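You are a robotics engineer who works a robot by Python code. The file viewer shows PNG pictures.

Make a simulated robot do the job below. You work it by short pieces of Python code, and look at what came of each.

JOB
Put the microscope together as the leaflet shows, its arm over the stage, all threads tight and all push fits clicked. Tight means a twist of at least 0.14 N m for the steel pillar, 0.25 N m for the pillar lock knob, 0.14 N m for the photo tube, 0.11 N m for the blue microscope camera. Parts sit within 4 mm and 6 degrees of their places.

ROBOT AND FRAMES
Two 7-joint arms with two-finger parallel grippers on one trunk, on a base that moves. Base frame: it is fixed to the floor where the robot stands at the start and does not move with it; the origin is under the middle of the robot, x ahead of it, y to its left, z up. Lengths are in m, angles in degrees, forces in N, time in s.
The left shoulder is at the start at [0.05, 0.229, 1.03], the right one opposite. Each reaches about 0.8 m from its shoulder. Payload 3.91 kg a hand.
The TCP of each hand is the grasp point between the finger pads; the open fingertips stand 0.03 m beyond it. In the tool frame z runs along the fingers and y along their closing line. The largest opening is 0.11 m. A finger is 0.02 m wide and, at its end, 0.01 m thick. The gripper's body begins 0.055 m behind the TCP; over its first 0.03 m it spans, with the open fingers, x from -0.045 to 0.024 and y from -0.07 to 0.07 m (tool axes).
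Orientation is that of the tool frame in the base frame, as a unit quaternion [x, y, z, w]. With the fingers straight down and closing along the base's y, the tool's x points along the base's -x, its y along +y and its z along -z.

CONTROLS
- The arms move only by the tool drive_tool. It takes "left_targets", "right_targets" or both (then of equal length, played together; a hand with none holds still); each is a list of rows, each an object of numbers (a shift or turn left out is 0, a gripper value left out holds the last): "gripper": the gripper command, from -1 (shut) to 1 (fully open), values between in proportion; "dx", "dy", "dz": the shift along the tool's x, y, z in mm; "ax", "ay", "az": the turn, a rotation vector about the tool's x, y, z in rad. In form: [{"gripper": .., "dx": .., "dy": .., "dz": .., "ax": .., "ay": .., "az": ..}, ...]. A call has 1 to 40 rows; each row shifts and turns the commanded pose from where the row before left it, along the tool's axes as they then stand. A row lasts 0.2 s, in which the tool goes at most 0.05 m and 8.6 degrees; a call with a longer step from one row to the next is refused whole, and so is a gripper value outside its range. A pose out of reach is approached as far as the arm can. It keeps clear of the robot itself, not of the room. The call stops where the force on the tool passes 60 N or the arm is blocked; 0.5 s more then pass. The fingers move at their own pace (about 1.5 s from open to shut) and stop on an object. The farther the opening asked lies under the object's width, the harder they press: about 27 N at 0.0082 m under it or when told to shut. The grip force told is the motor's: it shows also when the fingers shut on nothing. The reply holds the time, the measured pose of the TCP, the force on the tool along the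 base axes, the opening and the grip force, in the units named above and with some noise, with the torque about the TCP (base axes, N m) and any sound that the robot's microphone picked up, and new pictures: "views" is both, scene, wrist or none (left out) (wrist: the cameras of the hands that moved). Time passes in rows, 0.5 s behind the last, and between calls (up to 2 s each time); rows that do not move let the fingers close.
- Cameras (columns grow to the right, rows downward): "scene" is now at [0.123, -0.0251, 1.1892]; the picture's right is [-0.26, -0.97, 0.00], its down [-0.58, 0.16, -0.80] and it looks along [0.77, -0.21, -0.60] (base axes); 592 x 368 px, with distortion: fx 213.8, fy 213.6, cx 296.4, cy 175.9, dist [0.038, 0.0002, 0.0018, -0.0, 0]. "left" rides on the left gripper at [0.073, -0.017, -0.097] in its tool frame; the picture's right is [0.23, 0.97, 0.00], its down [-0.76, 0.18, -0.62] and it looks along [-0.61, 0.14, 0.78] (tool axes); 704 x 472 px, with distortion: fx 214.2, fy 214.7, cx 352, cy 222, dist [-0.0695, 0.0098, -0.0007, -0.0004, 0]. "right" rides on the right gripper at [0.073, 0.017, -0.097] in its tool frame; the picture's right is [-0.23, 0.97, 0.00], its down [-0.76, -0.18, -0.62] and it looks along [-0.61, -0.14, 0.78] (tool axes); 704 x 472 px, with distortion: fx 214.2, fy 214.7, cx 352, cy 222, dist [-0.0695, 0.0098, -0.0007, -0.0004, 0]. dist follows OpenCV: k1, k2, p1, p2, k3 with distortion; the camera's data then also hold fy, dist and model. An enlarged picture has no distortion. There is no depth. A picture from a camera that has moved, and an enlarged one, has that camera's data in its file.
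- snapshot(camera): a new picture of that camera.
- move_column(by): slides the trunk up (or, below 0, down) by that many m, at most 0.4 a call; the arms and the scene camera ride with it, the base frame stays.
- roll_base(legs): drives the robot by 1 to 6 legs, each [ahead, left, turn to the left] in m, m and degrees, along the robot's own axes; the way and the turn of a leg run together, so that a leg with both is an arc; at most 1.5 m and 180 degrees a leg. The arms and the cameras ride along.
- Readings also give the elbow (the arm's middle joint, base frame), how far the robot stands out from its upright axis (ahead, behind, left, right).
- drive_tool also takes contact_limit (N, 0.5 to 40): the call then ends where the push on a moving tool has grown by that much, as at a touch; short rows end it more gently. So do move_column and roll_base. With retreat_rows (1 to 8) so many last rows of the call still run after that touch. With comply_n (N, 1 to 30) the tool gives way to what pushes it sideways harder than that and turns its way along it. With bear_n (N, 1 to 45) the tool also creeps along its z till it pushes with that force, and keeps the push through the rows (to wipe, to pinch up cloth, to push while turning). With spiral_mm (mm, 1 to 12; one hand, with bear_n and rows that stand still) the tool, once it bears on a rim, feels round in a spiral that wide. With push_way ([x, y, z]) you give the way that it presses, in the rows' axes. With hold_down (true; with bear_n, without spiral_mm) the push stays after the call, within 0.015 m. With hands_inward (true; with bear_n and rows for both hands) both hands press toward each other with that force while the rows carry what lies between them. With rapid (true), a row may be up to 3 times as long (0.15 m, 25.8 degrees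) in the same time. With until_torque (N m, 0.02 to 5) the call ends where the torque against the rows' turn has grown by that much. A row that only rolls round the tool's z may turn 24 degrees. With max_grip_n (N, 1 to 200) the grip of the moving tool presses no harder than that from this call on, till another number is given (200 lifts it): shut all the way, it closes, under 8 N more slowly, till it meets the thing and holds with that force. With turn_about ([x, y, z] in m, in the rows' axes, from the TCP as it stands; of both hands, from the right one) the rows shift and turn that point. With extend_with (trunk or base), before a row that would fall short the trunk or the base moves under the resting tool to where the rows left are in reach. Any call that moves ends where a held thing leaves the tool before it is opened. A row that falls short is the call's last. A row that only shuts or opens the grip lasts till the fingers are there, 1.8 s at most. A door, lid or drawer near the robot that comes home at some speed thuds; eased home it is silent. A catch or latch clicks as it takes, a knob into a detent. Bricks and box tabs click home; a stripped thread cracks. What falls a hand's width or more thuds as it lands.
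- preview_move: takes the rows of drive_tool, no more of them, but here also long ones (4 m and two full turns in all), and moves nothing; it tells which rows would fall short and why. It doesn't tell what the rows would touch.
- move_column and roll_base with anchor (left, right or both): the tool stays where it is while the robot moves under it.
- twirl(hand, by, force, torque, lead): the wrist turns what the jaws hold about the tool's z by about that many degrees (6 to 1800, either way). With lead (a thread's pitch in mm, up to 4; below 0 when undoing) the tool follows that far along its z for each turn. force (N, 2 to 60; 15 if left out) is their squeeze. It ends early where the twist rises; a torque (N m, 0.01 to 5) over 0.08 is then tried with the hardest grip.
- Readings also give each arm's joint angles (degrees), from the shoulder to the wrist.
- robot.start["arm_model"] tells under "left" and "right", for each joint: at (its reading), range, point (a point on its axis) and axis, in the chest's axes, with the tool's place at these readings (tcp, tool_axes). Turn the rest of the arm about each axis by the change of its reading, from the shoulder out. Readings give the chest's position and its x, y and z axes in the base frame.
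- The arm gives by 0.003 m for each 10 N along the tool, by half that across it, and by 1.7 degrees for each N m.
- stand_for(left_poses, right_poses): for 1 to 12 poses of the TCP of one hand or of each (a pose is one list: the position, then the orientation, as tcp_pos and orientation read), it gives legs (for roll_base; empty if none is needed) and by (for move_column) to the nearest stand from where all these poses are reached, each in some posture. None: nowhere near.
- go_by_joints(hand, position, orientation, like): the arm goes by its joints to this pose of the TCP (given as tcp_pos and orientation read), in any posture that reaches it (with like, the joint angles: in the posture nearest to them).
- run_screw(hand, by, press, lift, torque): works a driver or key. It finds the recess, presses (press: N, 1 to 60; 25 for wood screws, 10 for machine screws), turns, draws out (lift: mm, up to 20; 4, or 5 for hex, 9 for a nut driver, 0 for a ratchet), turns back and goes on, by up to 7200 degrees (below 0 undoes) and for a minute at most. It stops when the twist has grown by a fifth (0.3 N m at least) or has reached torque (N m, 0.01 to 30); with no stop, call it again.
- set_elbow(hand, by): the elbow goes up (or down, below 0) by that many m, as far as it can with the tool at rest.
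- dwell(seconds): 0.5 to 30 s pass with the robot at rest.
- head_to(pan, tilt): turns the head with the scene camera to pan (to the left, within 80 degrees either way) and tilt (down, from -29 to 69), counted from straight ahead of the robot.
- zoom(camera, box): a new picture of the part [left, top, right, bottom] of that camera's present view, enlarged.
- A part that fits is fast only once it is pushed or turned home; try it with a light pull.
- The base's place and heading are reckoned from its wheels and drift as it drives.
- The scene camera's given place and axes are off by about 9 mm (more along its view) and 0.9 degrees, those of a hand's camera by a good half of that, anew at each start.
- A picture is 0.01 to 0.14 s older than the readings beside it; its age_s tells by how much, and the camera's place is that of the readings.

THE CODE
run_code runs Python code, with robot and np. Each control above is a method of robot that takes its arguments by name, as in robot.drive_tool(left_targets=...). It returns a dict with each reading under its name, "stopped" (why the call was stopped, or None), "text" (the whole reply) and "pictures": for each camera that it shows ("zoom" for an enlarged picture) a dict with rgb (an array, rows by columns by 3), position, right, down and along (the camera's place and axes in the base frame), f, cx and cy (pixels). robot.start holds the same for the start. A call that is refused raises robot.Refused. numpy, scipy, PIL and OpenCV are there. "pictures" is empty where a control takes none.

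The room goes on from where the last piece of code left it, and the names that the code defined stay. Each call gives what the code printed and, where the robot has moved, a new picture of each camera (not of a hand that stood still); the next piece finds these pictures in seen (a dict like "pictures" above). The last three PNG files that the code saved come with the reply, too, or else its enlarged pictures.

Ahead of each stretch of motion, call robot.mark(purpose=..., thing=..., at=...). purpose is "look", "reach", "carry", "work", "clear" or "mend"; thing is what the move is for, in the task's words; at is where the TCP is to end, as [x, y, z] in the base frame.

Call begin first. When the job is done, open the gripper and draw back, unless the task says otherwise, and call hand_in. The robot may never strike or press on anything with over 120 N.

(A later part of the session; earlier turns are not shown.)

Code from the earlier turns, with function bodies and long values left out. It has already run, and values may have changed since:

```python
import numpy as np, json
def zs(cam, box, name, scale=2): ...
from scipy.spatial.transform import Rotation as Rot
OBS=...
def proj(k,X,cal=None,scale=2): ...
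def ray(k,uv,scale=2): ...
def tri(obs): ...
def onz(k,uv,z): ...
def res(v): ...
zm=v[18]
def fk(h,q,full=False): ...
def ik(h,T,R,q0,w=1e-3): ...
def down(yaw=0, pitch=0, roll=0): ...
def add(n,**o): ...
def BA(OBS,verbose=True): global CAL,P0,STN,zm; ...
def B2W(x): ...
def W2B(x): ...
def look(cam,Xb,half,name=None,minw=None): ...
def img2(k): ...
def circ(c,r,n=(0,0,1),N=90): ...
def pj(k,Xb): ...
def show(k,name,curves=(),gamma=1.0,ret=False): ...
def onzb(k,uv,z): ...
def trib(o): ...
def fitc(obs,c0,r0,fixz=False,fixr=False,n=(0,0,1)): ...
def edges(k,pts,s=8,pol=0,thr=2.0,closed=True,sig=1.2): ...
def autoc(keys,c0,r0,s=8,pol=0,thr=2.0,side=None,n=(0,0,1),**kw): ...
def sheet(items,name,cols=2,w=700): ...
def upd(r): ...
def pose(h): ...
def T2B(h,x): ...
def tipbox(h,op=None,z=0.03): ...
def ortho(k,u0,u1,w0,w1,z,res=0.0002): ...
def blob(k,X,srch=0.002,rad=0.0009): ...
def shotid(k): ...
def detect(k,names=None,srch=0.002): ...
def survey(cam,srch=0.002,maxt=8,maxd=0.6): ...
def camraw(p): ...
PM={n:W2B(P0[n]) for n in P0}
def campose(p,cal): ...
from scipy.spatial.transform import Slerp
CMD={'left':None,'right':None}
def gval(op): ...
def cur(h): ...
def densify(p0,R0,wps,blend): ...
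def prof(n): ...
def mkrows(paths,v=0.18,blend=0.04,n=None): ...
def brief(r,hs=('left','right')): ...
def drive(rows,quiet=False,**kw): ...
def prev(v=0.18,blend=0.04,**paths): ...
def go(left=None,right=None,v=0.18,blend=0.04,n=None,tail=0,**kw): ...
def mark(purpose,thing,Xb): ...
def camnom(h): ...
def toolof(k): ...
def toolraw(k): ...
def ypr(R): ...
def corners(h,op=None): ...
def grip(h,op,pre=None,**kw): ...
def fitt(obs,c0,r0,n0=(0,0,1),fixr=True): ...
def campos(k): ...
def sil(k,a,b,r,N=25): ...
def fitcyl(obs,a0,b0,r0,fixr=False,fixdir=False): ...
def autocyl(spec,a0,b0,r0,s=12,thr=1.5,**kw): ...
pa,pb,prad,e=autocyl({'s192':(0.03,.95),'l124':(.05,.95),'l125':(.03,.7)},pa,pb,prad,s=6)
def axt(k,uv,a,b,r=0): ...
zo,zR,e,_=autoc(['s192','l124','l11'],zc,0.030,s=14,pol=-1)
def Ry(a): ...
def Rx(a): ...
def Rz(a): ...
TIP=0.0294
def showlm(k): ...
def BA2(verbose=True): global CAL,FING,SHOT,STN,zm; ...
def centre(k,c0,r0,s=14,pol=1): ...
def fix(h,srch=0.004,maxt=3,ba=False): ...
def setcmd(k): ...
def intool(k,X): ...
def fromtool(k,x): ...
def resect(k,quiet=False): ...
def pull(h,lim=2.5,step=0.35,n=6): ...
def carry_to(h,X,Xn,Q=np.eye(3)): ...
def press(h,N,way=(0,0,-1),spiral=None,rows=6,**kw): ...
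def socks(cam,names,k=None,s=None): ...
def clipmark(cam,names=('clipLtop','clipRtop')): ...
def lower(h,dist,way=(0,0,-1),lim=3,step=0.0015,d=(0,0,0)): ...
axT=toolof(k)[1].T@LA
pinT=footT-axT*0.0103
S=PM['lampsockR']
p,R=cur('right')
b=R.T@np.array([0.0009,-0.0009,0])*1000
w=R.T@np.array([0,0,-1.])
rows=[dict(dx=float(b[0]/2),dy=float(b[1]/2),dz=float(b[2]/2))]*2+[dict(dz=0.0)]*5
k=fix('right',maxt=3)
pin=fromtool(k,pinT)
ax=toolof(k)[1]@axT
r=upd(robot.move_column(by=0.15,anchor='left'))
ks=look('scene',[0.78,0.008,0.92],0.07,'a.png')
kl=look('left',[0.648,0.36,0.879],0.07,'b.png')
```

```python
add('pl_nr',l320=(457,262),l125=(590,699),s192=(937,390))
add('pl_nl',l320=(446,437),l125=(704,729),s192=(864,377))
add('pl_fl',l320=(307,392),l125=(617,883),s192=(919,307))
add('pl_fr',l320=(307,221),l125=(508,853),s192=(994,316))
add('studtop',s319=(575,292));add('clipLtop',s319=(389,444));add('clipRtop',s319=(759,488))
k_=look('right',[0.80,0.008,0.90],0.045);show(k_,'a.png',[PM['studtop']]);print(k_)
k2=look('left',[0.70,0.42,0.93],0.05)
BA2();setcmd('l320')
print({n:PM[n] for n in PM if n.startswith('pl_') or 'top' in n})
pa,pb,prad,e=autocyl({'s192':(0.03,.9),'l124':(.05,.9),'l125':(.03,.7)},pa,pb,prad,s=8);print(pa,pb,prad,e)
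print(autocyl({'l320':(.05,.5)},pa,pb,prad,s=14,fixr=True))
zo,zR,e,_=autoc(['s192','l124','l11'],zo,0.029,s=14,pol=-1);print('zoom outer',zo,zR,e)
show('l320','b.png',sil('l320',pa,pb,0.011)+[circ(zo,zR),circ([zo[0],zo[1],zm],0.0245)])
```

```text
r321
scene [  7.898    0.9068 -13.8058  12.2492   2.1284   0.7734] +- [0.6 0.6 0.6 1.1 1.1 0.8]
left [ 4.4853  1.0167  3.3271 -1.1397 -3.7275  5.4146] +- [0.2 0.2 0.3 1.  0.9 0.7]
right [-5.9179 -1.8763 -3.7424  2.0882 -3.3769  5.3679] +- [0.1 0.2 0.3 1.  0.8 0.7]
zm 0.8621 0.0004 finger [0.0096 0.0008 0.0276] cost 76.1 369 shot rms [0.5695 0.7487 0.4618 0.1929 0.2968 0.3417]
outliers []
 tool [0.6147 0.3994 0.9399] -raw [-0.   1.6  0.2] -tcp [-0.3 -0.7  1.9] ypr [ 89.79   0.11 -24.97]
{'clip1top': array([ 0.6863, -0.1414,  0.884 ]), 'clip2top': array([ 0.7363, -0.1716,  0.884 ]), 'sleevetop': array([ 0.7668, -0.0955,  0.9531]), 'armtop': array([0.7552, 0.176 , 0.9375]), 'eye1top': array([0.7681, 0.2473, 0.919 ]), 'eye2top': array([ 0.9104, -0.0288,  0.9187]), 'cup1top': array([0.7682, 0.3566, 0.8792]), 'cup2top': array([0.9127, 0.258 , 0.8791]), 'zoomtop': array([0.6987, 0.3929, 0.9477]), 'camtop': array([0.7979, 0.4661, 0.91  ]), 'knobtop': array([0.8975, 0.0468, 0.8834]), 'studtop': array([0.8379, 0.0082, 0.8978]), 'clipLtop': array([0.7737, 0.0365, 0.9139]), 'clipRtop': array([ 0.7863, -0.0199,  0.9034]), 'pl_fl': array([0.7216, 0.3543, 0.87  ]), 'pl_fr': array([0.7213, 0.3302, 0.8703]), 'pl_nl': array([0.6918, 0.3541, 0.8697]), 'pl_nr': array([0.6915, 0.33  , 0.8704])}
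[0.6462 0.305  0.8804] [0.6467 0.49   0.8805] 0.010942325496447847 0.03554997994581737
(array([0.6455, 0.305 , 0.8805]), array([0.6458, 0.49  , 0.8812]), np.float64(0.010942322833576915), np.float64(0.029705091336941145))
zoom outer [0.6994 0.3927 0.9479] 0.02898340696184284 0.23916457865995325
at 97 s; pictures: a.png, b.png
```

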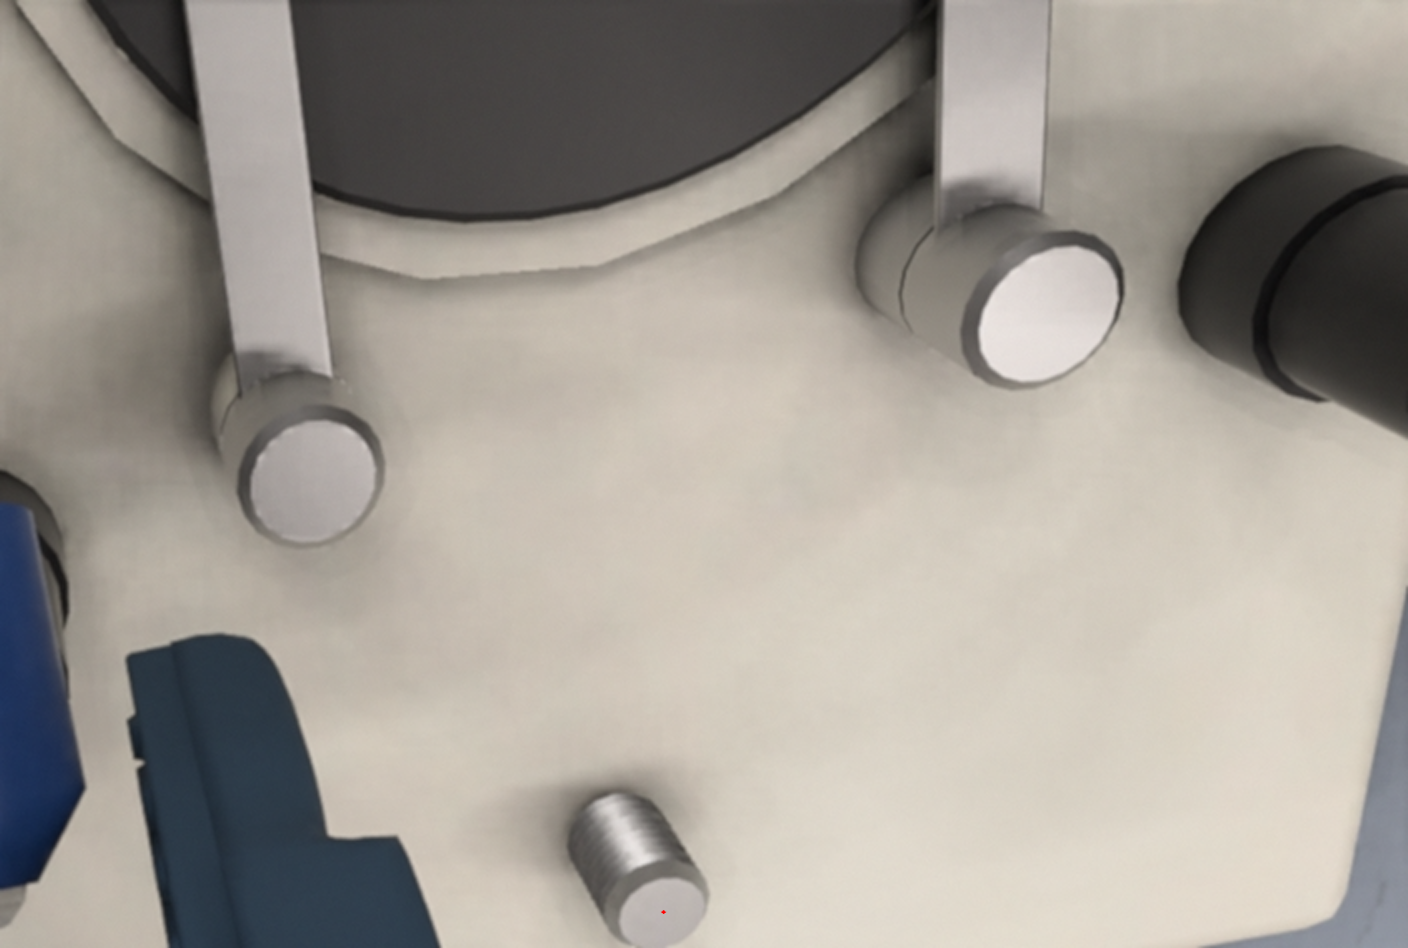

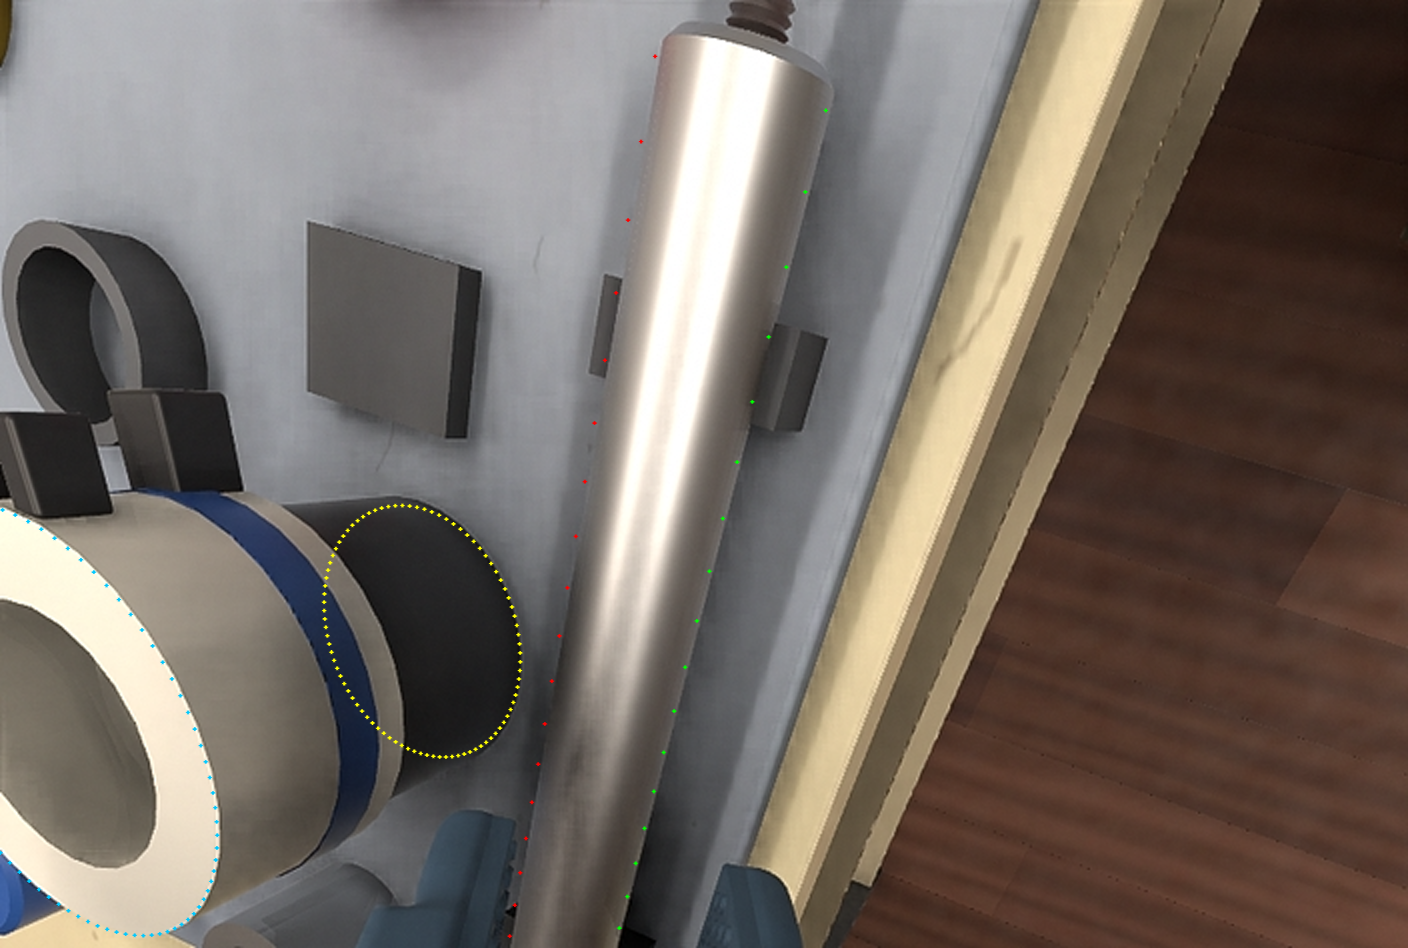

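```python
add('clipLtop',r321=(1049,313));add('clipRtop',r321=(313,479));add('studtop',r321=(662,911));PM['clipLtop']=trib(OBS['clipLtop'])[0]
Rp=Ry(-25)@down(89.85)
PX=np.array([0.6459,0.40,0.8806]);pg=PX-Rp[:,2]*(TIP-0.006)
mark('reach','steel pillar',pg)
p,R=cur('right')
r=go(left=[(pg-Rp[:,2]*0.035,Rp,0.028),(pg-Rp[:,2]*0.013,Rp)],right=[(p+[0.004,0,0.05],R),([0.775,-0.075,1.03],down(0),0.04)],v=0.10,blend=0.02)
kl=look('left',[0.66,0.37,0.879],0.06);show(kl,'a.png',sil(kl,pa,pb,0.011)+[PM[n] for n in PM if n.startswith('pl_')]);print(kl)
```

```text
t=99.4 stopped=None
 left p=[0.6308 0.3999 0.9128] ypr=[ 89.94   0.25 -24.83] F=[ 0.   0.3 -0.7] T=[-0.03 -0.01  0.03] op=0.0278 g=0.0 q=[125, 103, -115, 142, -103, 83, -50]
 right p=[ 0.7727 -0.0754  1.0313] ypr=[-0.24  0.21  0.14] F=[-0.5 -1.  -0.5] T=[-0.01  0.01 -0.01] op=0.0395 g=0.1 q=[120, 30, -102, 90, -64, 93, -121]
 left joints allow a turn about the tool's z of: [120.0, -220.0] | right joints allow a turn about the tool's z of: [310.0, -50.0]
  err left [ 0.3 -0.1 -0.8] [0.19 0.17 0.07] rows 8
  err right [-2.3 -0.4  1.3] [ 0.14 -0.21 -0.24] rows 8
l323
at 99 s; pictures: scene, right, left, a.png
```

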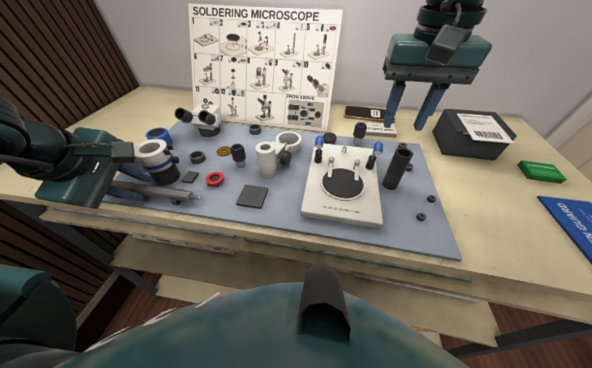

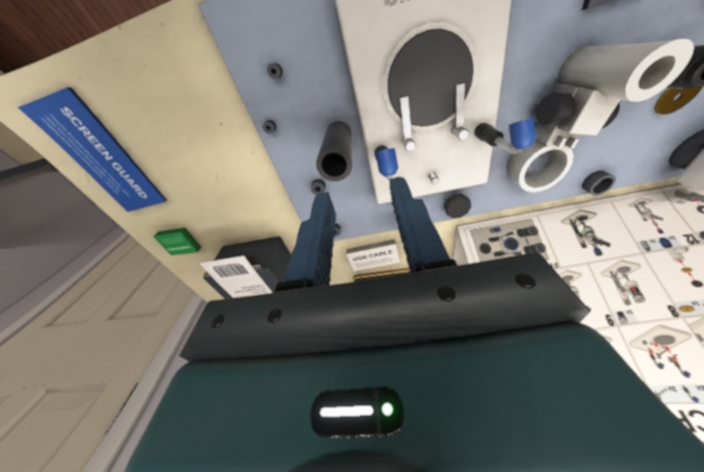

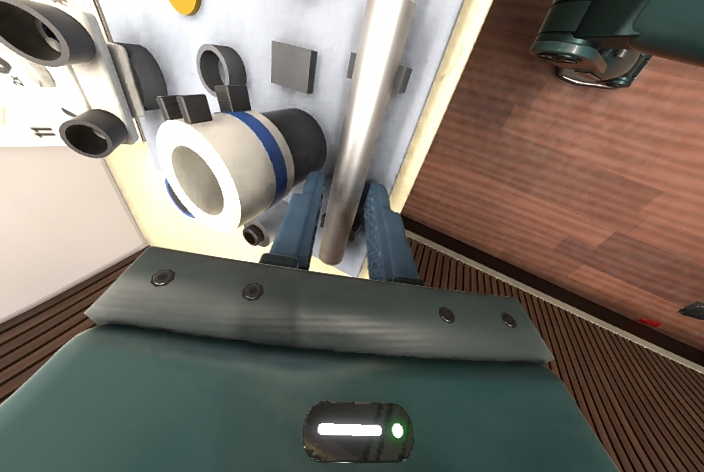

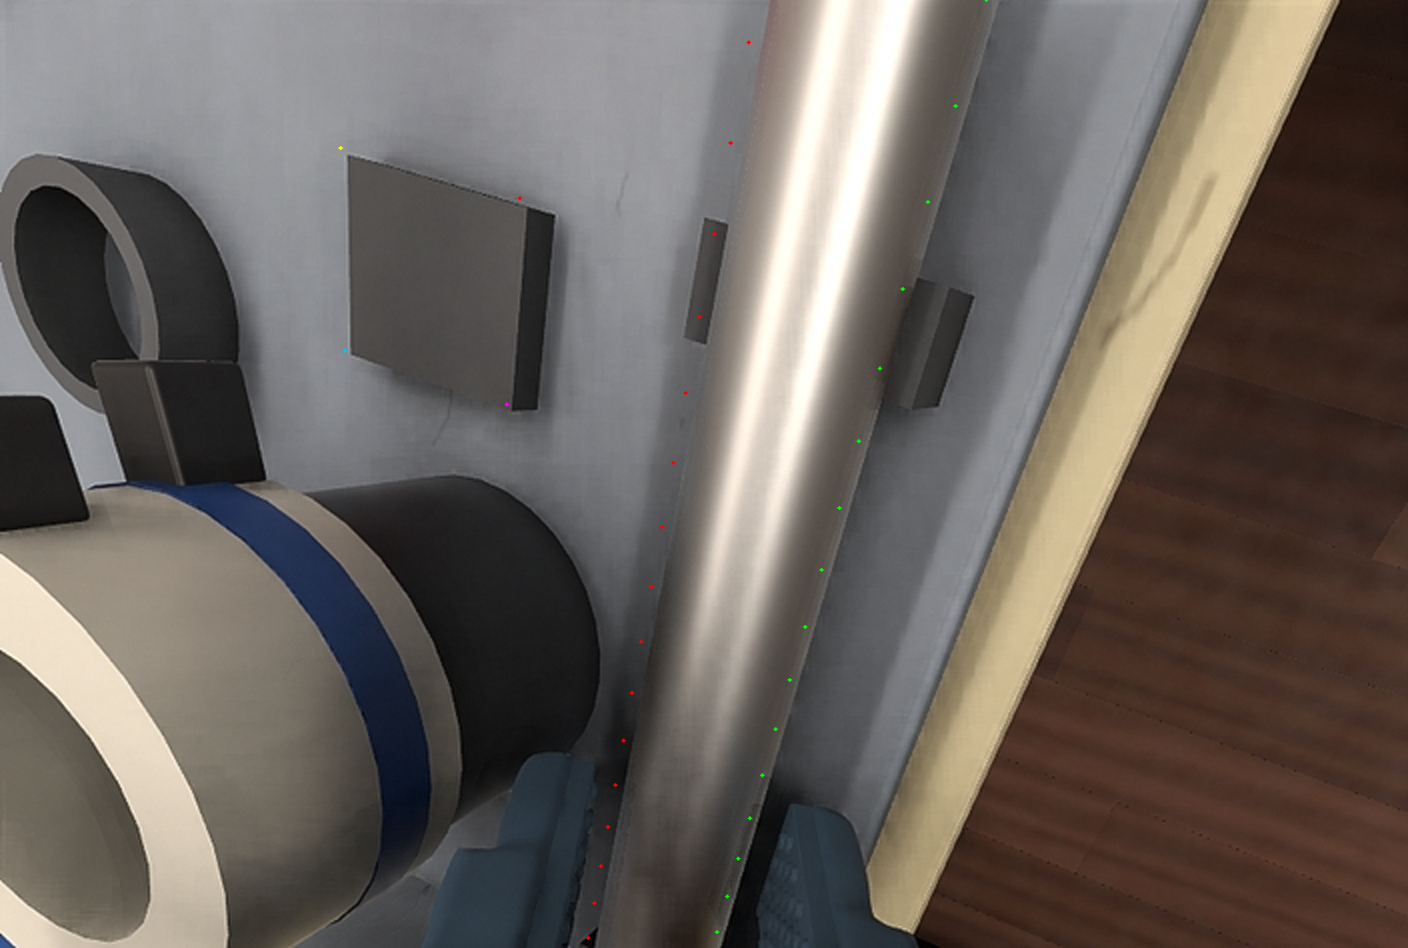

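```python
add('pl_nr',l323=(527,207));add('pl_nl',l323=(512,411));add('pl_fl',l323=(351,355));add('pl_fr',l323=(347,155))
resect(kl);setcmd(kl)
a,b,r_,e=autocyl({kl:(.1,.6)},pa+[-0.0006,0,0.0003],pb+[-0.0006,0,0.0003],0.01095,s=10,fixr=True);print(a,b,e)
PX=a+(b-a)*(0.40-a[1])/(b[1]-a[1]);print(PX,intool(kl,PX))
pg=PX-Rp[:,2]*(TIP-0.006)
r=go(left=[(pg,Rp)],n=4,contact_limit=4)
kl=look('left',[0.66,0.37,0.879],0.06);show(kl,'a.png',sil(kl,a,b,0.011)+[PM[n] for n in PM if n.startswith('pl_')]);print(kl)
```

```text
resect 4 res [1.1 0.6 1.1 0.5]
 tool [0.6318 0.3994 0.9127] -raw [ 0.9 -0.6  0.4] -tcp [ 1.  -0.5 -0.1] ypr [ 89.89   0.12 -24.92]
[0.6459 0.305  0.8802] [0.6458 0.49   0.8813] 0.02097701887839379
[0.6458 0.4    0.8808] [-0.0005  0.0008  0.0349]
t=100.6 stopped=None
 left p=[0.6345 0.4018 0.9013] ypr=[ 89.94   0.25 -24.83] F=[ 0.4 -0.6 -0.1] T=[-0.01 -0.01 -0.03] op=0.0278 g=0.0 q=[124, 103, -116, 142, -105, 81, -50]
 left joints allow a turn about the tool's z of: [120.0, -220.0]
  err left [-1.5  1.8 -0.7] [0.19 0.17 0.07] rows 4
l324
at 101 s; pictures: scene, left, a.png
```

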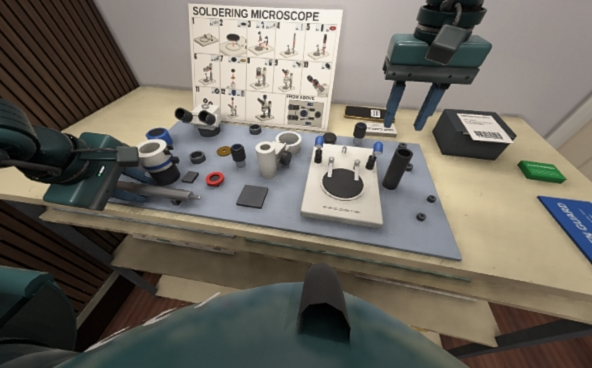

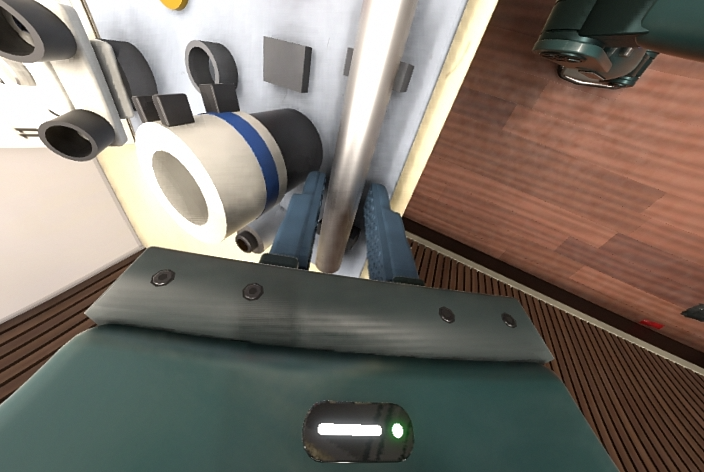

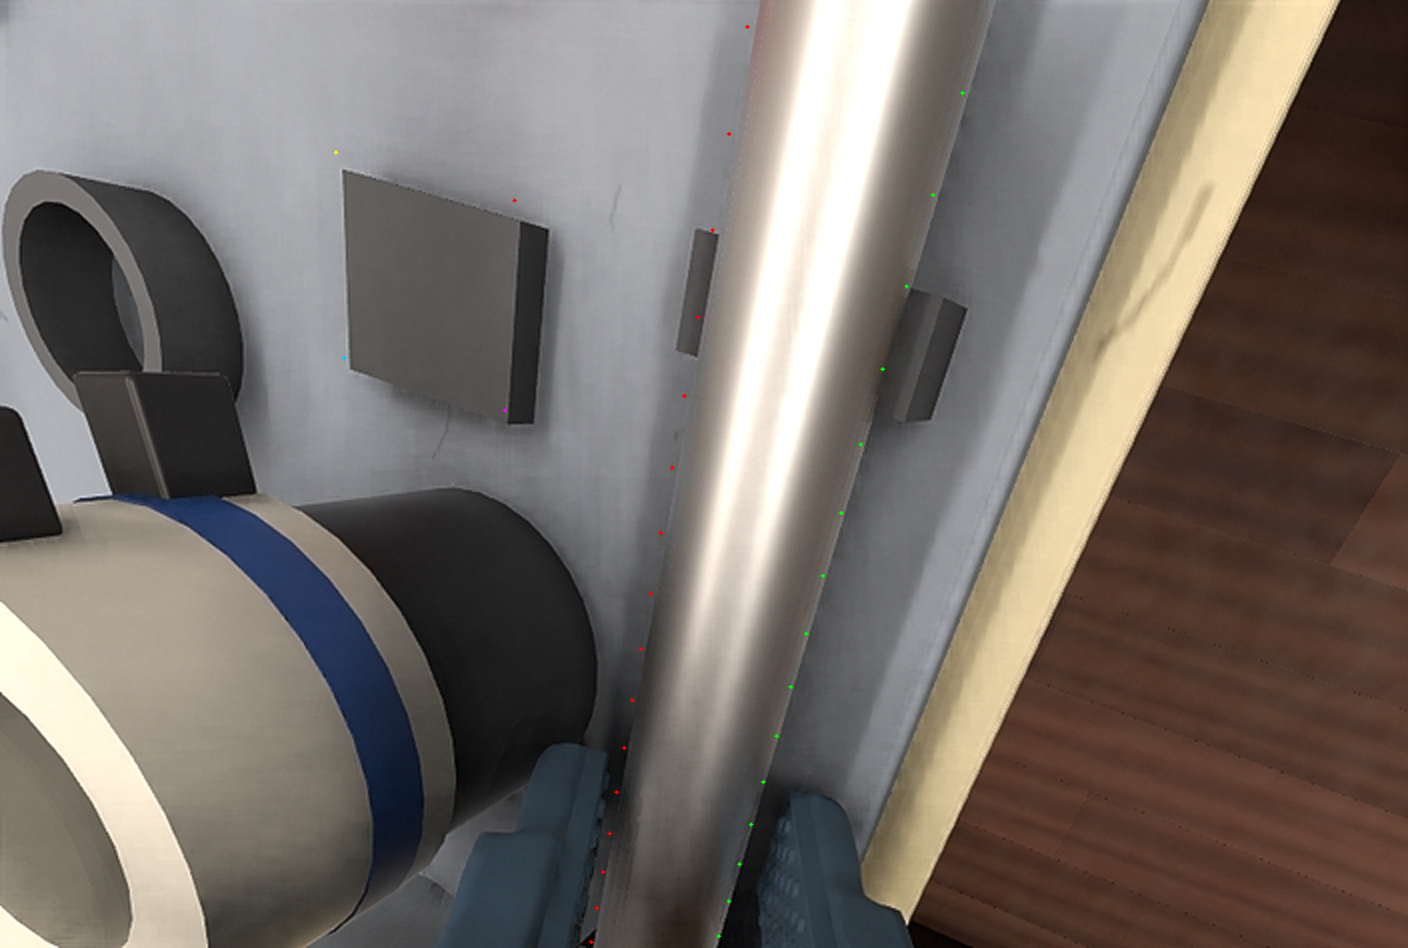

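```python
add('pl_nr',l324=(521,222));add('pl_nl',l324=(508,424));add('pl_fl',l324=(350,369));add('pl_fr',l324=(343,170))
resect(kl);setcmd(kl);print(intool(kl,PX))
p,R=cur('left');dy=intool(kl,PX)[1]
r=grip('left',0.0,pre=(p+R[:,1]*dy,R))
p,R=cur('left')
mark('carry','steel pillar',[0.69,0.04,1.025])
r=go(left=[(p+0.025*np.array([-np.sin(np.radians(18)),0,np.cos(np.radians(18))]),R)],v=0.05,tail=2)
kl=look('left',T2B('left',[0.02,0,0.023]),0.06,'a.png');print(kl)
```

```text
resect 4 res [2.8 0.8 1.9 0.4]
 tool [0.6347 0.4011 0.9026] -raw [ 0.3 -1.8  0.9] -tcp [ 0.2 -0.7  1.3] ypr [ 89.76   0.05 -24.93]
[ 0.001  -0.0009  0.0245]
t=101.3 stopped=None
 left p=[0.6354 0.4024 0.9018] ypr=[ 89.94   0.25 -24.83] F=[ 0.4  0.5 -0.5] T=[-0.01 -0.04  0.03] op=0.0214 g=27.0 q=[124, 102, -116, 141, -105, 80, -50]
 left joints allow a turn about the tool's z of: [120.0, -220.0]
t=102.6 stopped=None
 left p=[0.628  0.4031 0.9265] ypr=[ 89.8    0.36 -24.74] F=[ 0.3 -0.2 -4.5] T=[ 0.06  0.05 -0.05] op=0.0214 g=26.9 q=[126, 103, -111, 142, -100, 85, -50]
 left_mean force: [0.19, -0.12, -4.7] | right_mean force: [-0.43, 0.02, 0.13] | left joints allow a turn about the tool's z of: [120.0, -220.0]
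  err left [ 0.2  2.1 -0.3] [0.31 0.19 0.04] rows 6
l325
at 103 s; pictures: scene, left, a.png
```

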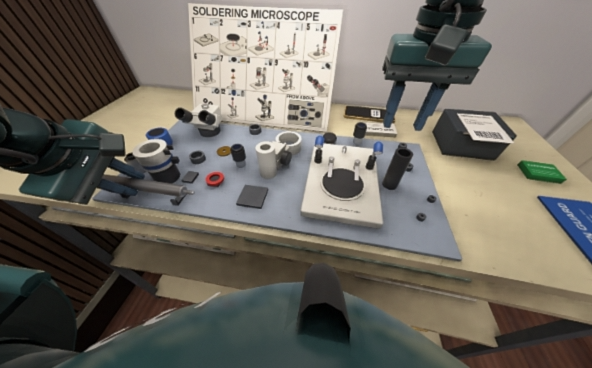

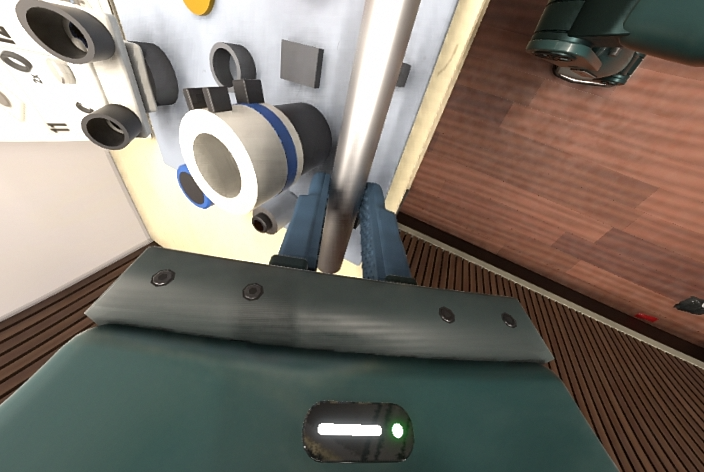

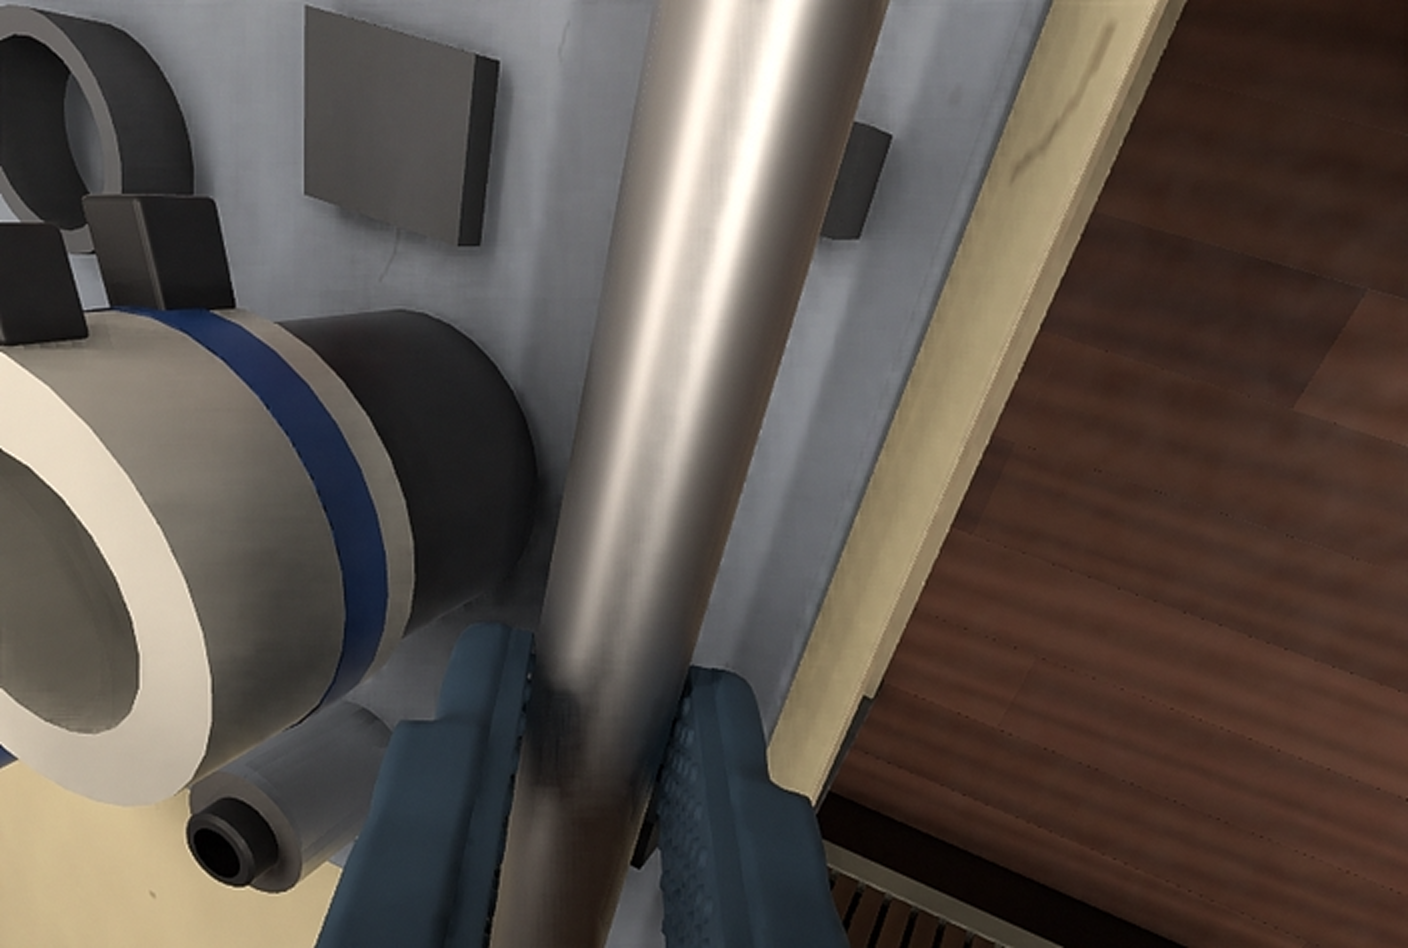

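```python
r=upd(robot.move_column(by=0.13));CMD['left']=CMD['right']=None;brief(r);print(r['chest position'])
def upright(psi):
    z=np.array([np.cos(np.radians(psi)),np.sin(np.radians(psi)),0]);x=np.array([0,0,1.]);return np.stack([x,np.cross(z,x),z],1)
Rh=upright(-62);HP=np.array([0.70,0.03,1.025]);ph=HP-Rh[:,2]*0.0245
Rm=Slerp([0,1],Rot.from_matrix([Rp,Rh]))(0.5).as_matrix()
Lw=[([0.665,0.25,1.075],Rm),(ph,Rh)]
Rw=[([0.72,-0.03,1.195],down(0),0.045),([HP[0],HP[1],1.195],None)]
prev(left=Lw,right=Rw,v=0.14)
```

```text
t=104.8 stopped=None
 left p=[0.6292 0.4023 1.0565] ypr=[ 89.88  -0.01 -24.62] F=[ 0.5  0.4 -5. ] T=[0.11 0.03 0.  ] op=0.0214 g=27.0 q=[128, 103, -113, 142, -100, 86, -51]
 right p=[ 0.7756 -0.0755  1.1605] ypr=[-0.37  0.1   0.13] F=[-0.2  0.4 -0.3] T=[ 0.02 -0.03 -0.03] op=0.0395 g=0.1 q=[121, 30, -104, 90, -63, 92, -122]
[0.3073, -0.0376, 1.1859]
20 every row is in reach
at 105 s; pictures: scene, right, left
```

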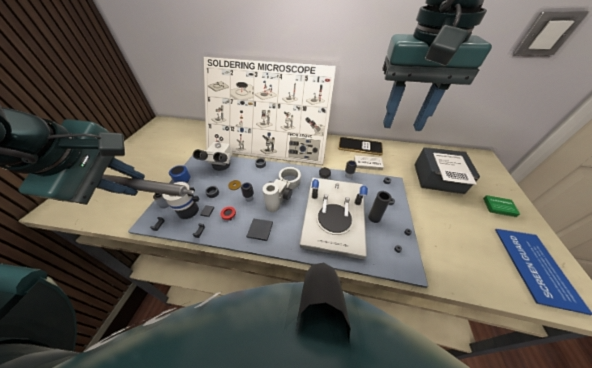

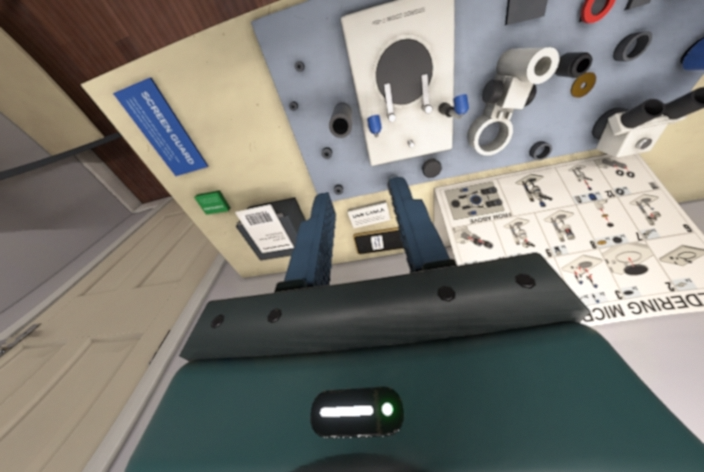

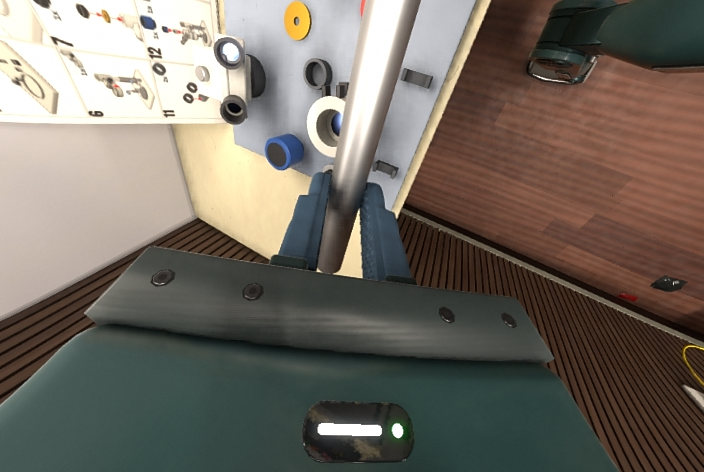

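```python
fix('left',maxt=4);fix('right',maxt=4);survey('scene',srch=0.004,maxt=4)
KL={}
KL['head']=look('left',[0.86,0.385,0.92],0.075,'a.png')
KL['zoom']=look('left',[0.72,0.385,0.93],0.06)
KL['cam']=look('left',[0.79,0.466,0.89],0.04)
KL['wash']=look('left',[0.79,0.325,0.87],0.05)
KR={}
KR['arm']=look('right',[0.805,0.165,0.90],0.08,'b.png')
KR['head']=look('right',[0.86,0.385,0.92],0.075)
KS={}
KS['arm']=look('scene',[0.805,0.165,0.90],0.08,'c.png')
KS['head']=look('scene',[0.86,0.385,0.92],0.075)
print(KL,KR,KS)
```

```text
left ['l326', 'l327'] ['n4', 'm0']
 resect 2 res [0.3 0.3]
 tool [0.6277 0.4022 1.0557] -raw [-0.3  0.2 -0.8] -tcp [-1.4 -0.1 -0.8] ypr [ 89.84  -0.09 -24.79]
right ['r328', 'r329', 'r330', 'r331'] ['m1', 'm15', 'm41', 'm28', 'm23', 'n5', 'm32']
 resect 7 res [0.1 0.4 0.3 0.2 0.2 0.4 0.2]
 tool [ 0.7741 -0.0754  1.1594] -raw [ 0.   0.5 -0.1] -tcp [-1.5  0.1 -1.1] ypr [-0.15  0.04  0.15]
scene ['s332', 's333'] ['m23', 'm24', 'm30', 'm31', 'n2', 'm28', 'm32']
{'head': 'l334', 'zoom': 'l335', 'cam': 'l336', 'wash': 'l337'} {'arm': 'r338', 'head': 'r339'} {'arm': 's340', 'head': 's341'}
at 105 s; pictures: a.png, b.png, c.png
```

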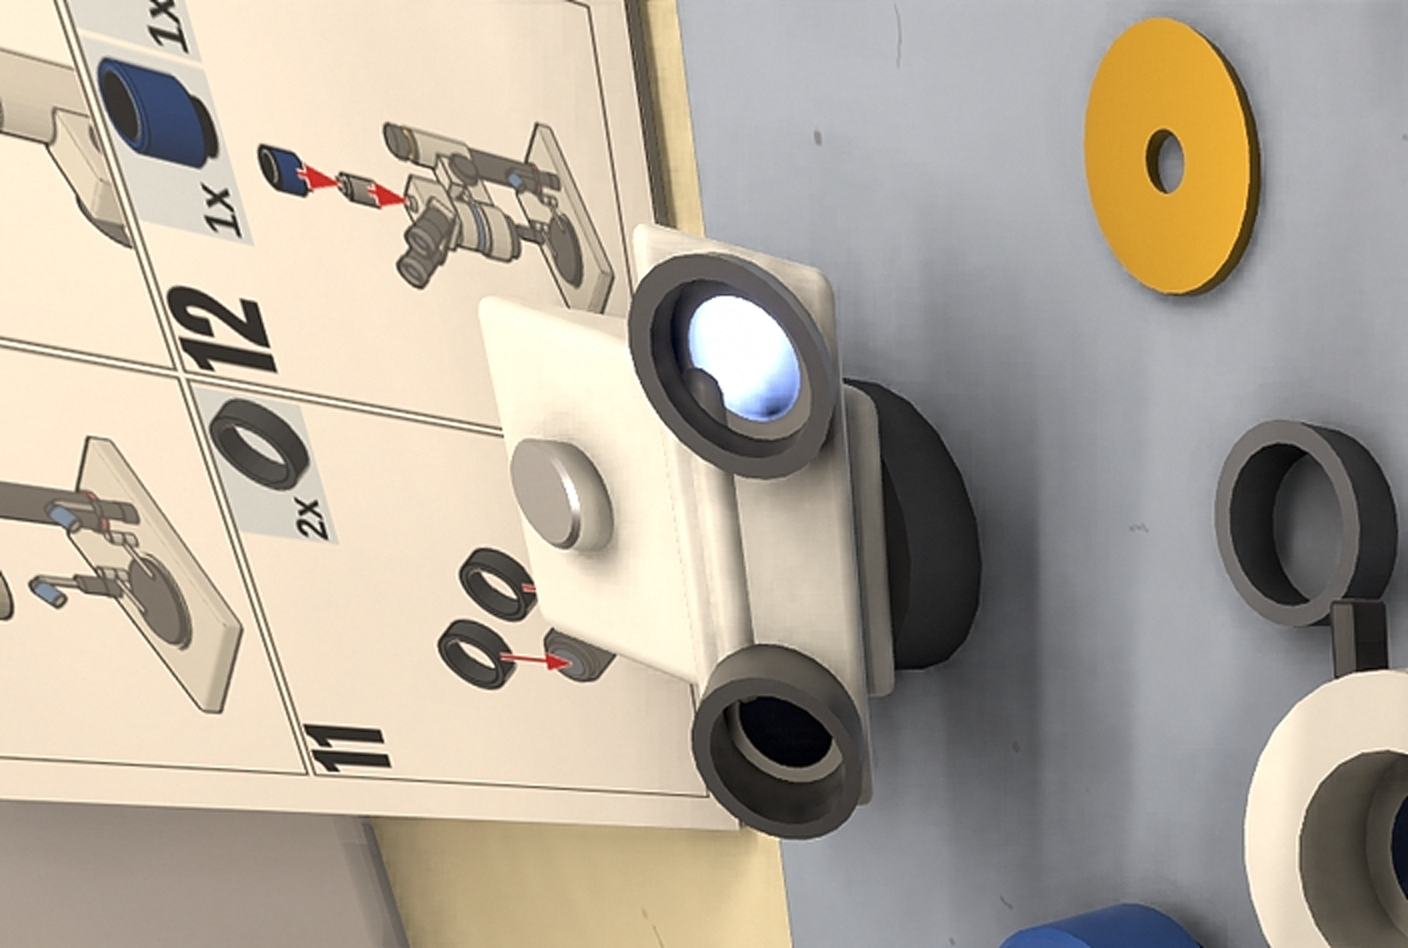

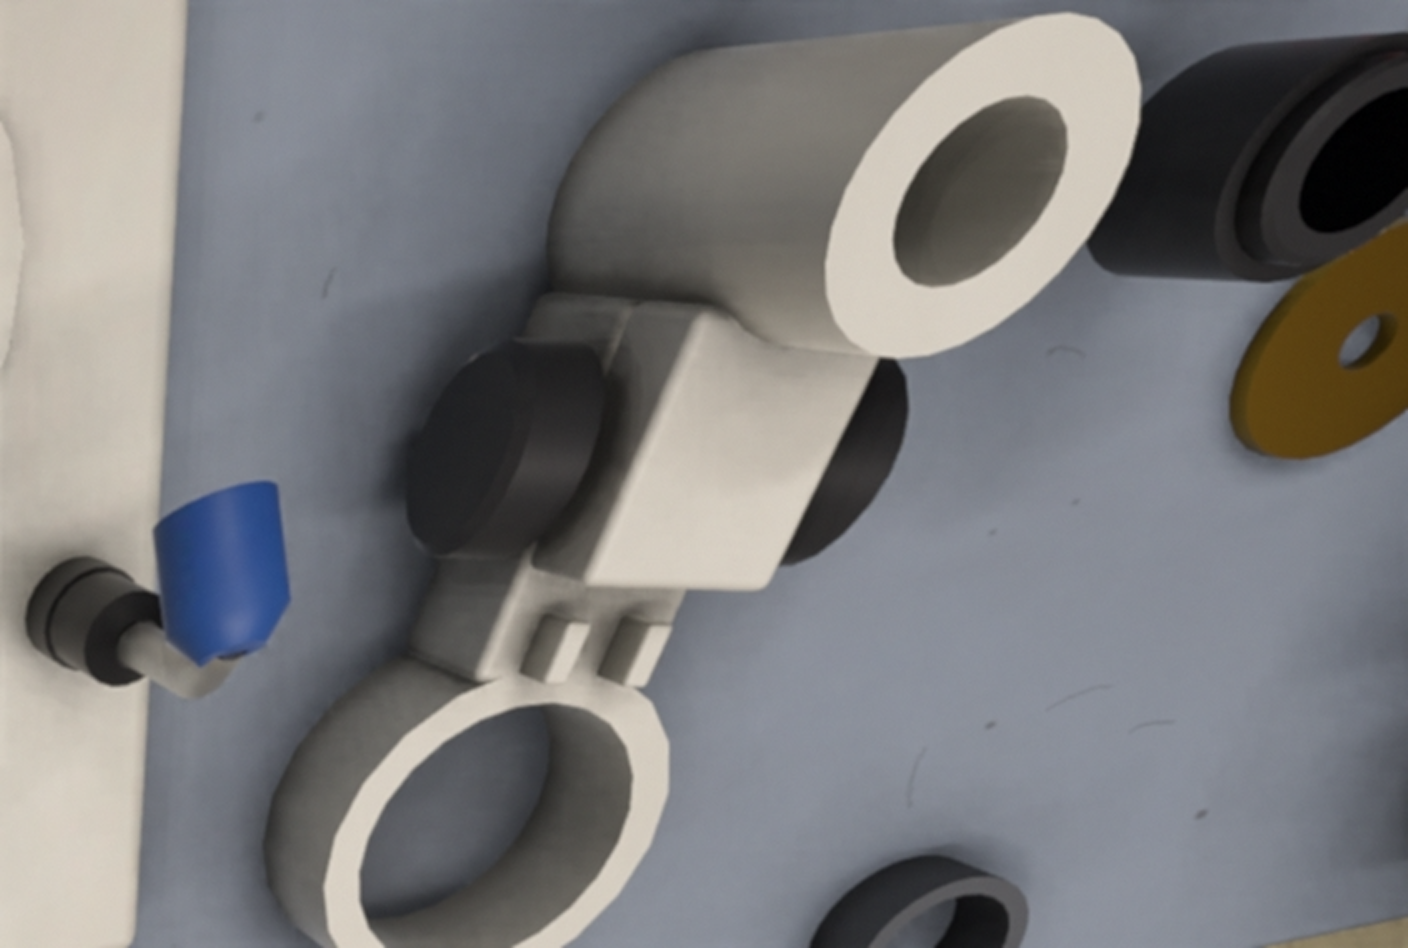

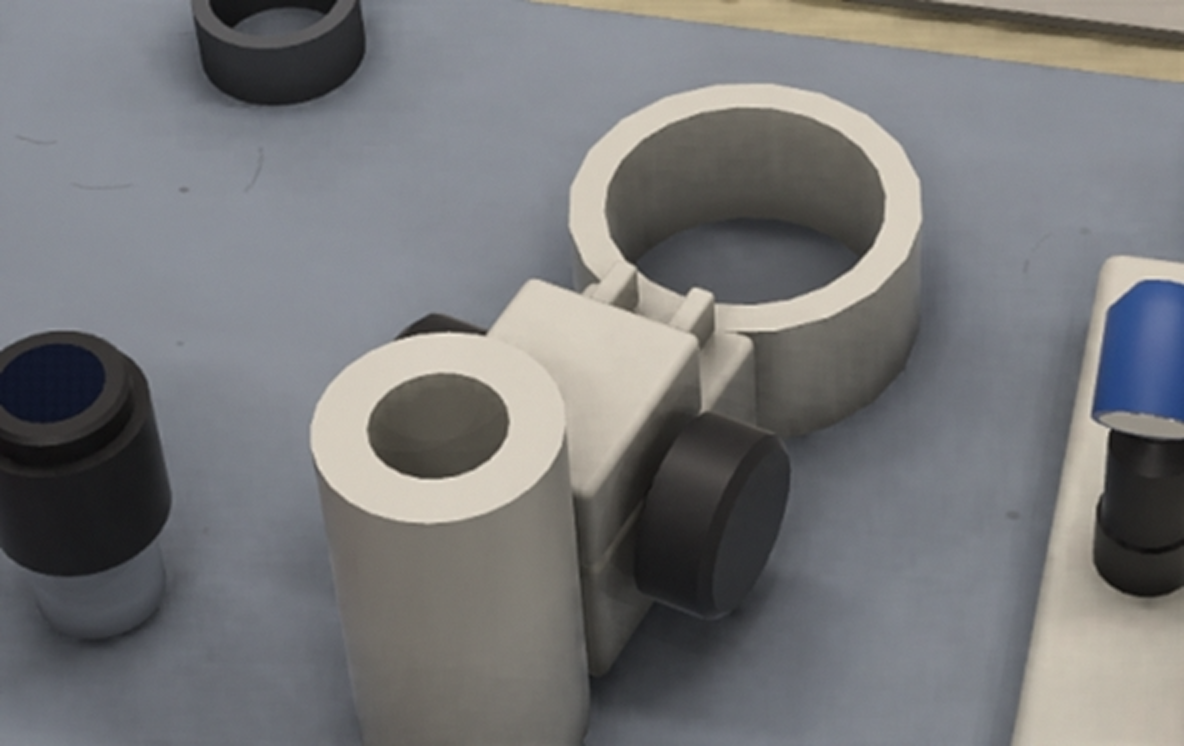

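```python
mark('carry','steel pillar',ph)
r=go(left=Lw,right=Rw,v=0.14)
kr=fix('right',maxt=4);kl=fix('left',maxt=3)
X=fromtool(kl,[0,0,0.0245]);print(X)
k1=look('right',X+[0,0,0.08],0.045);k2=look('scene',X+[0,0,0.02],0.11);k3=look('left',X+[0,0,0.0],0.09)
A_=X-[0,0,0.07];B_=X+[0,0,0.098]
for k_,n in((k1,'a'),(k2,'b'),(k3,'c')): show(k_,n+'.png',sil(k_,A_,B_,0.011))
print(k1,k2,k3)
```

```text
t=109.3 stopped=None
 left p=[0.6897 0.0506 1.0241] ypr=[ 32.75 -89.71 -85.44] F=[ 0.3 -0.8 -4.9] T=[0.09 0.04 0.01] op=0.0214 g=26.7 q=[29, 47, -59, 129, -165, 9, 33]
 right p=[0.7006 0.0286 1.1957] ypr=[0.21 0.11 0.01] F=[-0.5 -0.4  0.1] T=[-0.    0.01  0.  ] op=0.0446 g=0.1 q=[126, 17, -97, 93, -56, 92, -105]
 left joints allow a turn about the tool's z of: [200.0, -220.0] | right joints allow a turn about the tool's z of: [310.0, -70.0]
  err left [ 1.2 -1.  -0.9] [ 0.16 -0.25  0.19] rows 20
  err right [ 0.6 -1.4  0.7] [ 0.01 -0.11  0.21] rows 20
right ['r342', 'r343', 'r344', 'r345'] ['m30', 'm31', 'n1', 'm28', 'm32', 'm3', 'n0', 'n3']
 drop m30
 resect 7 res [0.4 0.5 0.5 0.5 0.1 0.5 0.8]
 tool [0.6989 0.0291 1.1956] -raw [ 0.8  0.5 -0.4] -tcp [-1.7  0.5 -0.1] ypr [0.31 0.04 0.07]
left ['l346', 'l347'] ['n3']
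 resect 1 res [0.5]
 tool [0.6901 0.0491 1.0253] -raw [-0.3 -2.2  1.3] -tcp [ 0.4 -1.5  1.2] ypr [  11.07  -89.58 -107.03]
[0.7017 0.0275 1.0254]
r348 s349 l350
at 109 s; pictures: scene, right, left, a.png, b.png, c.png
```

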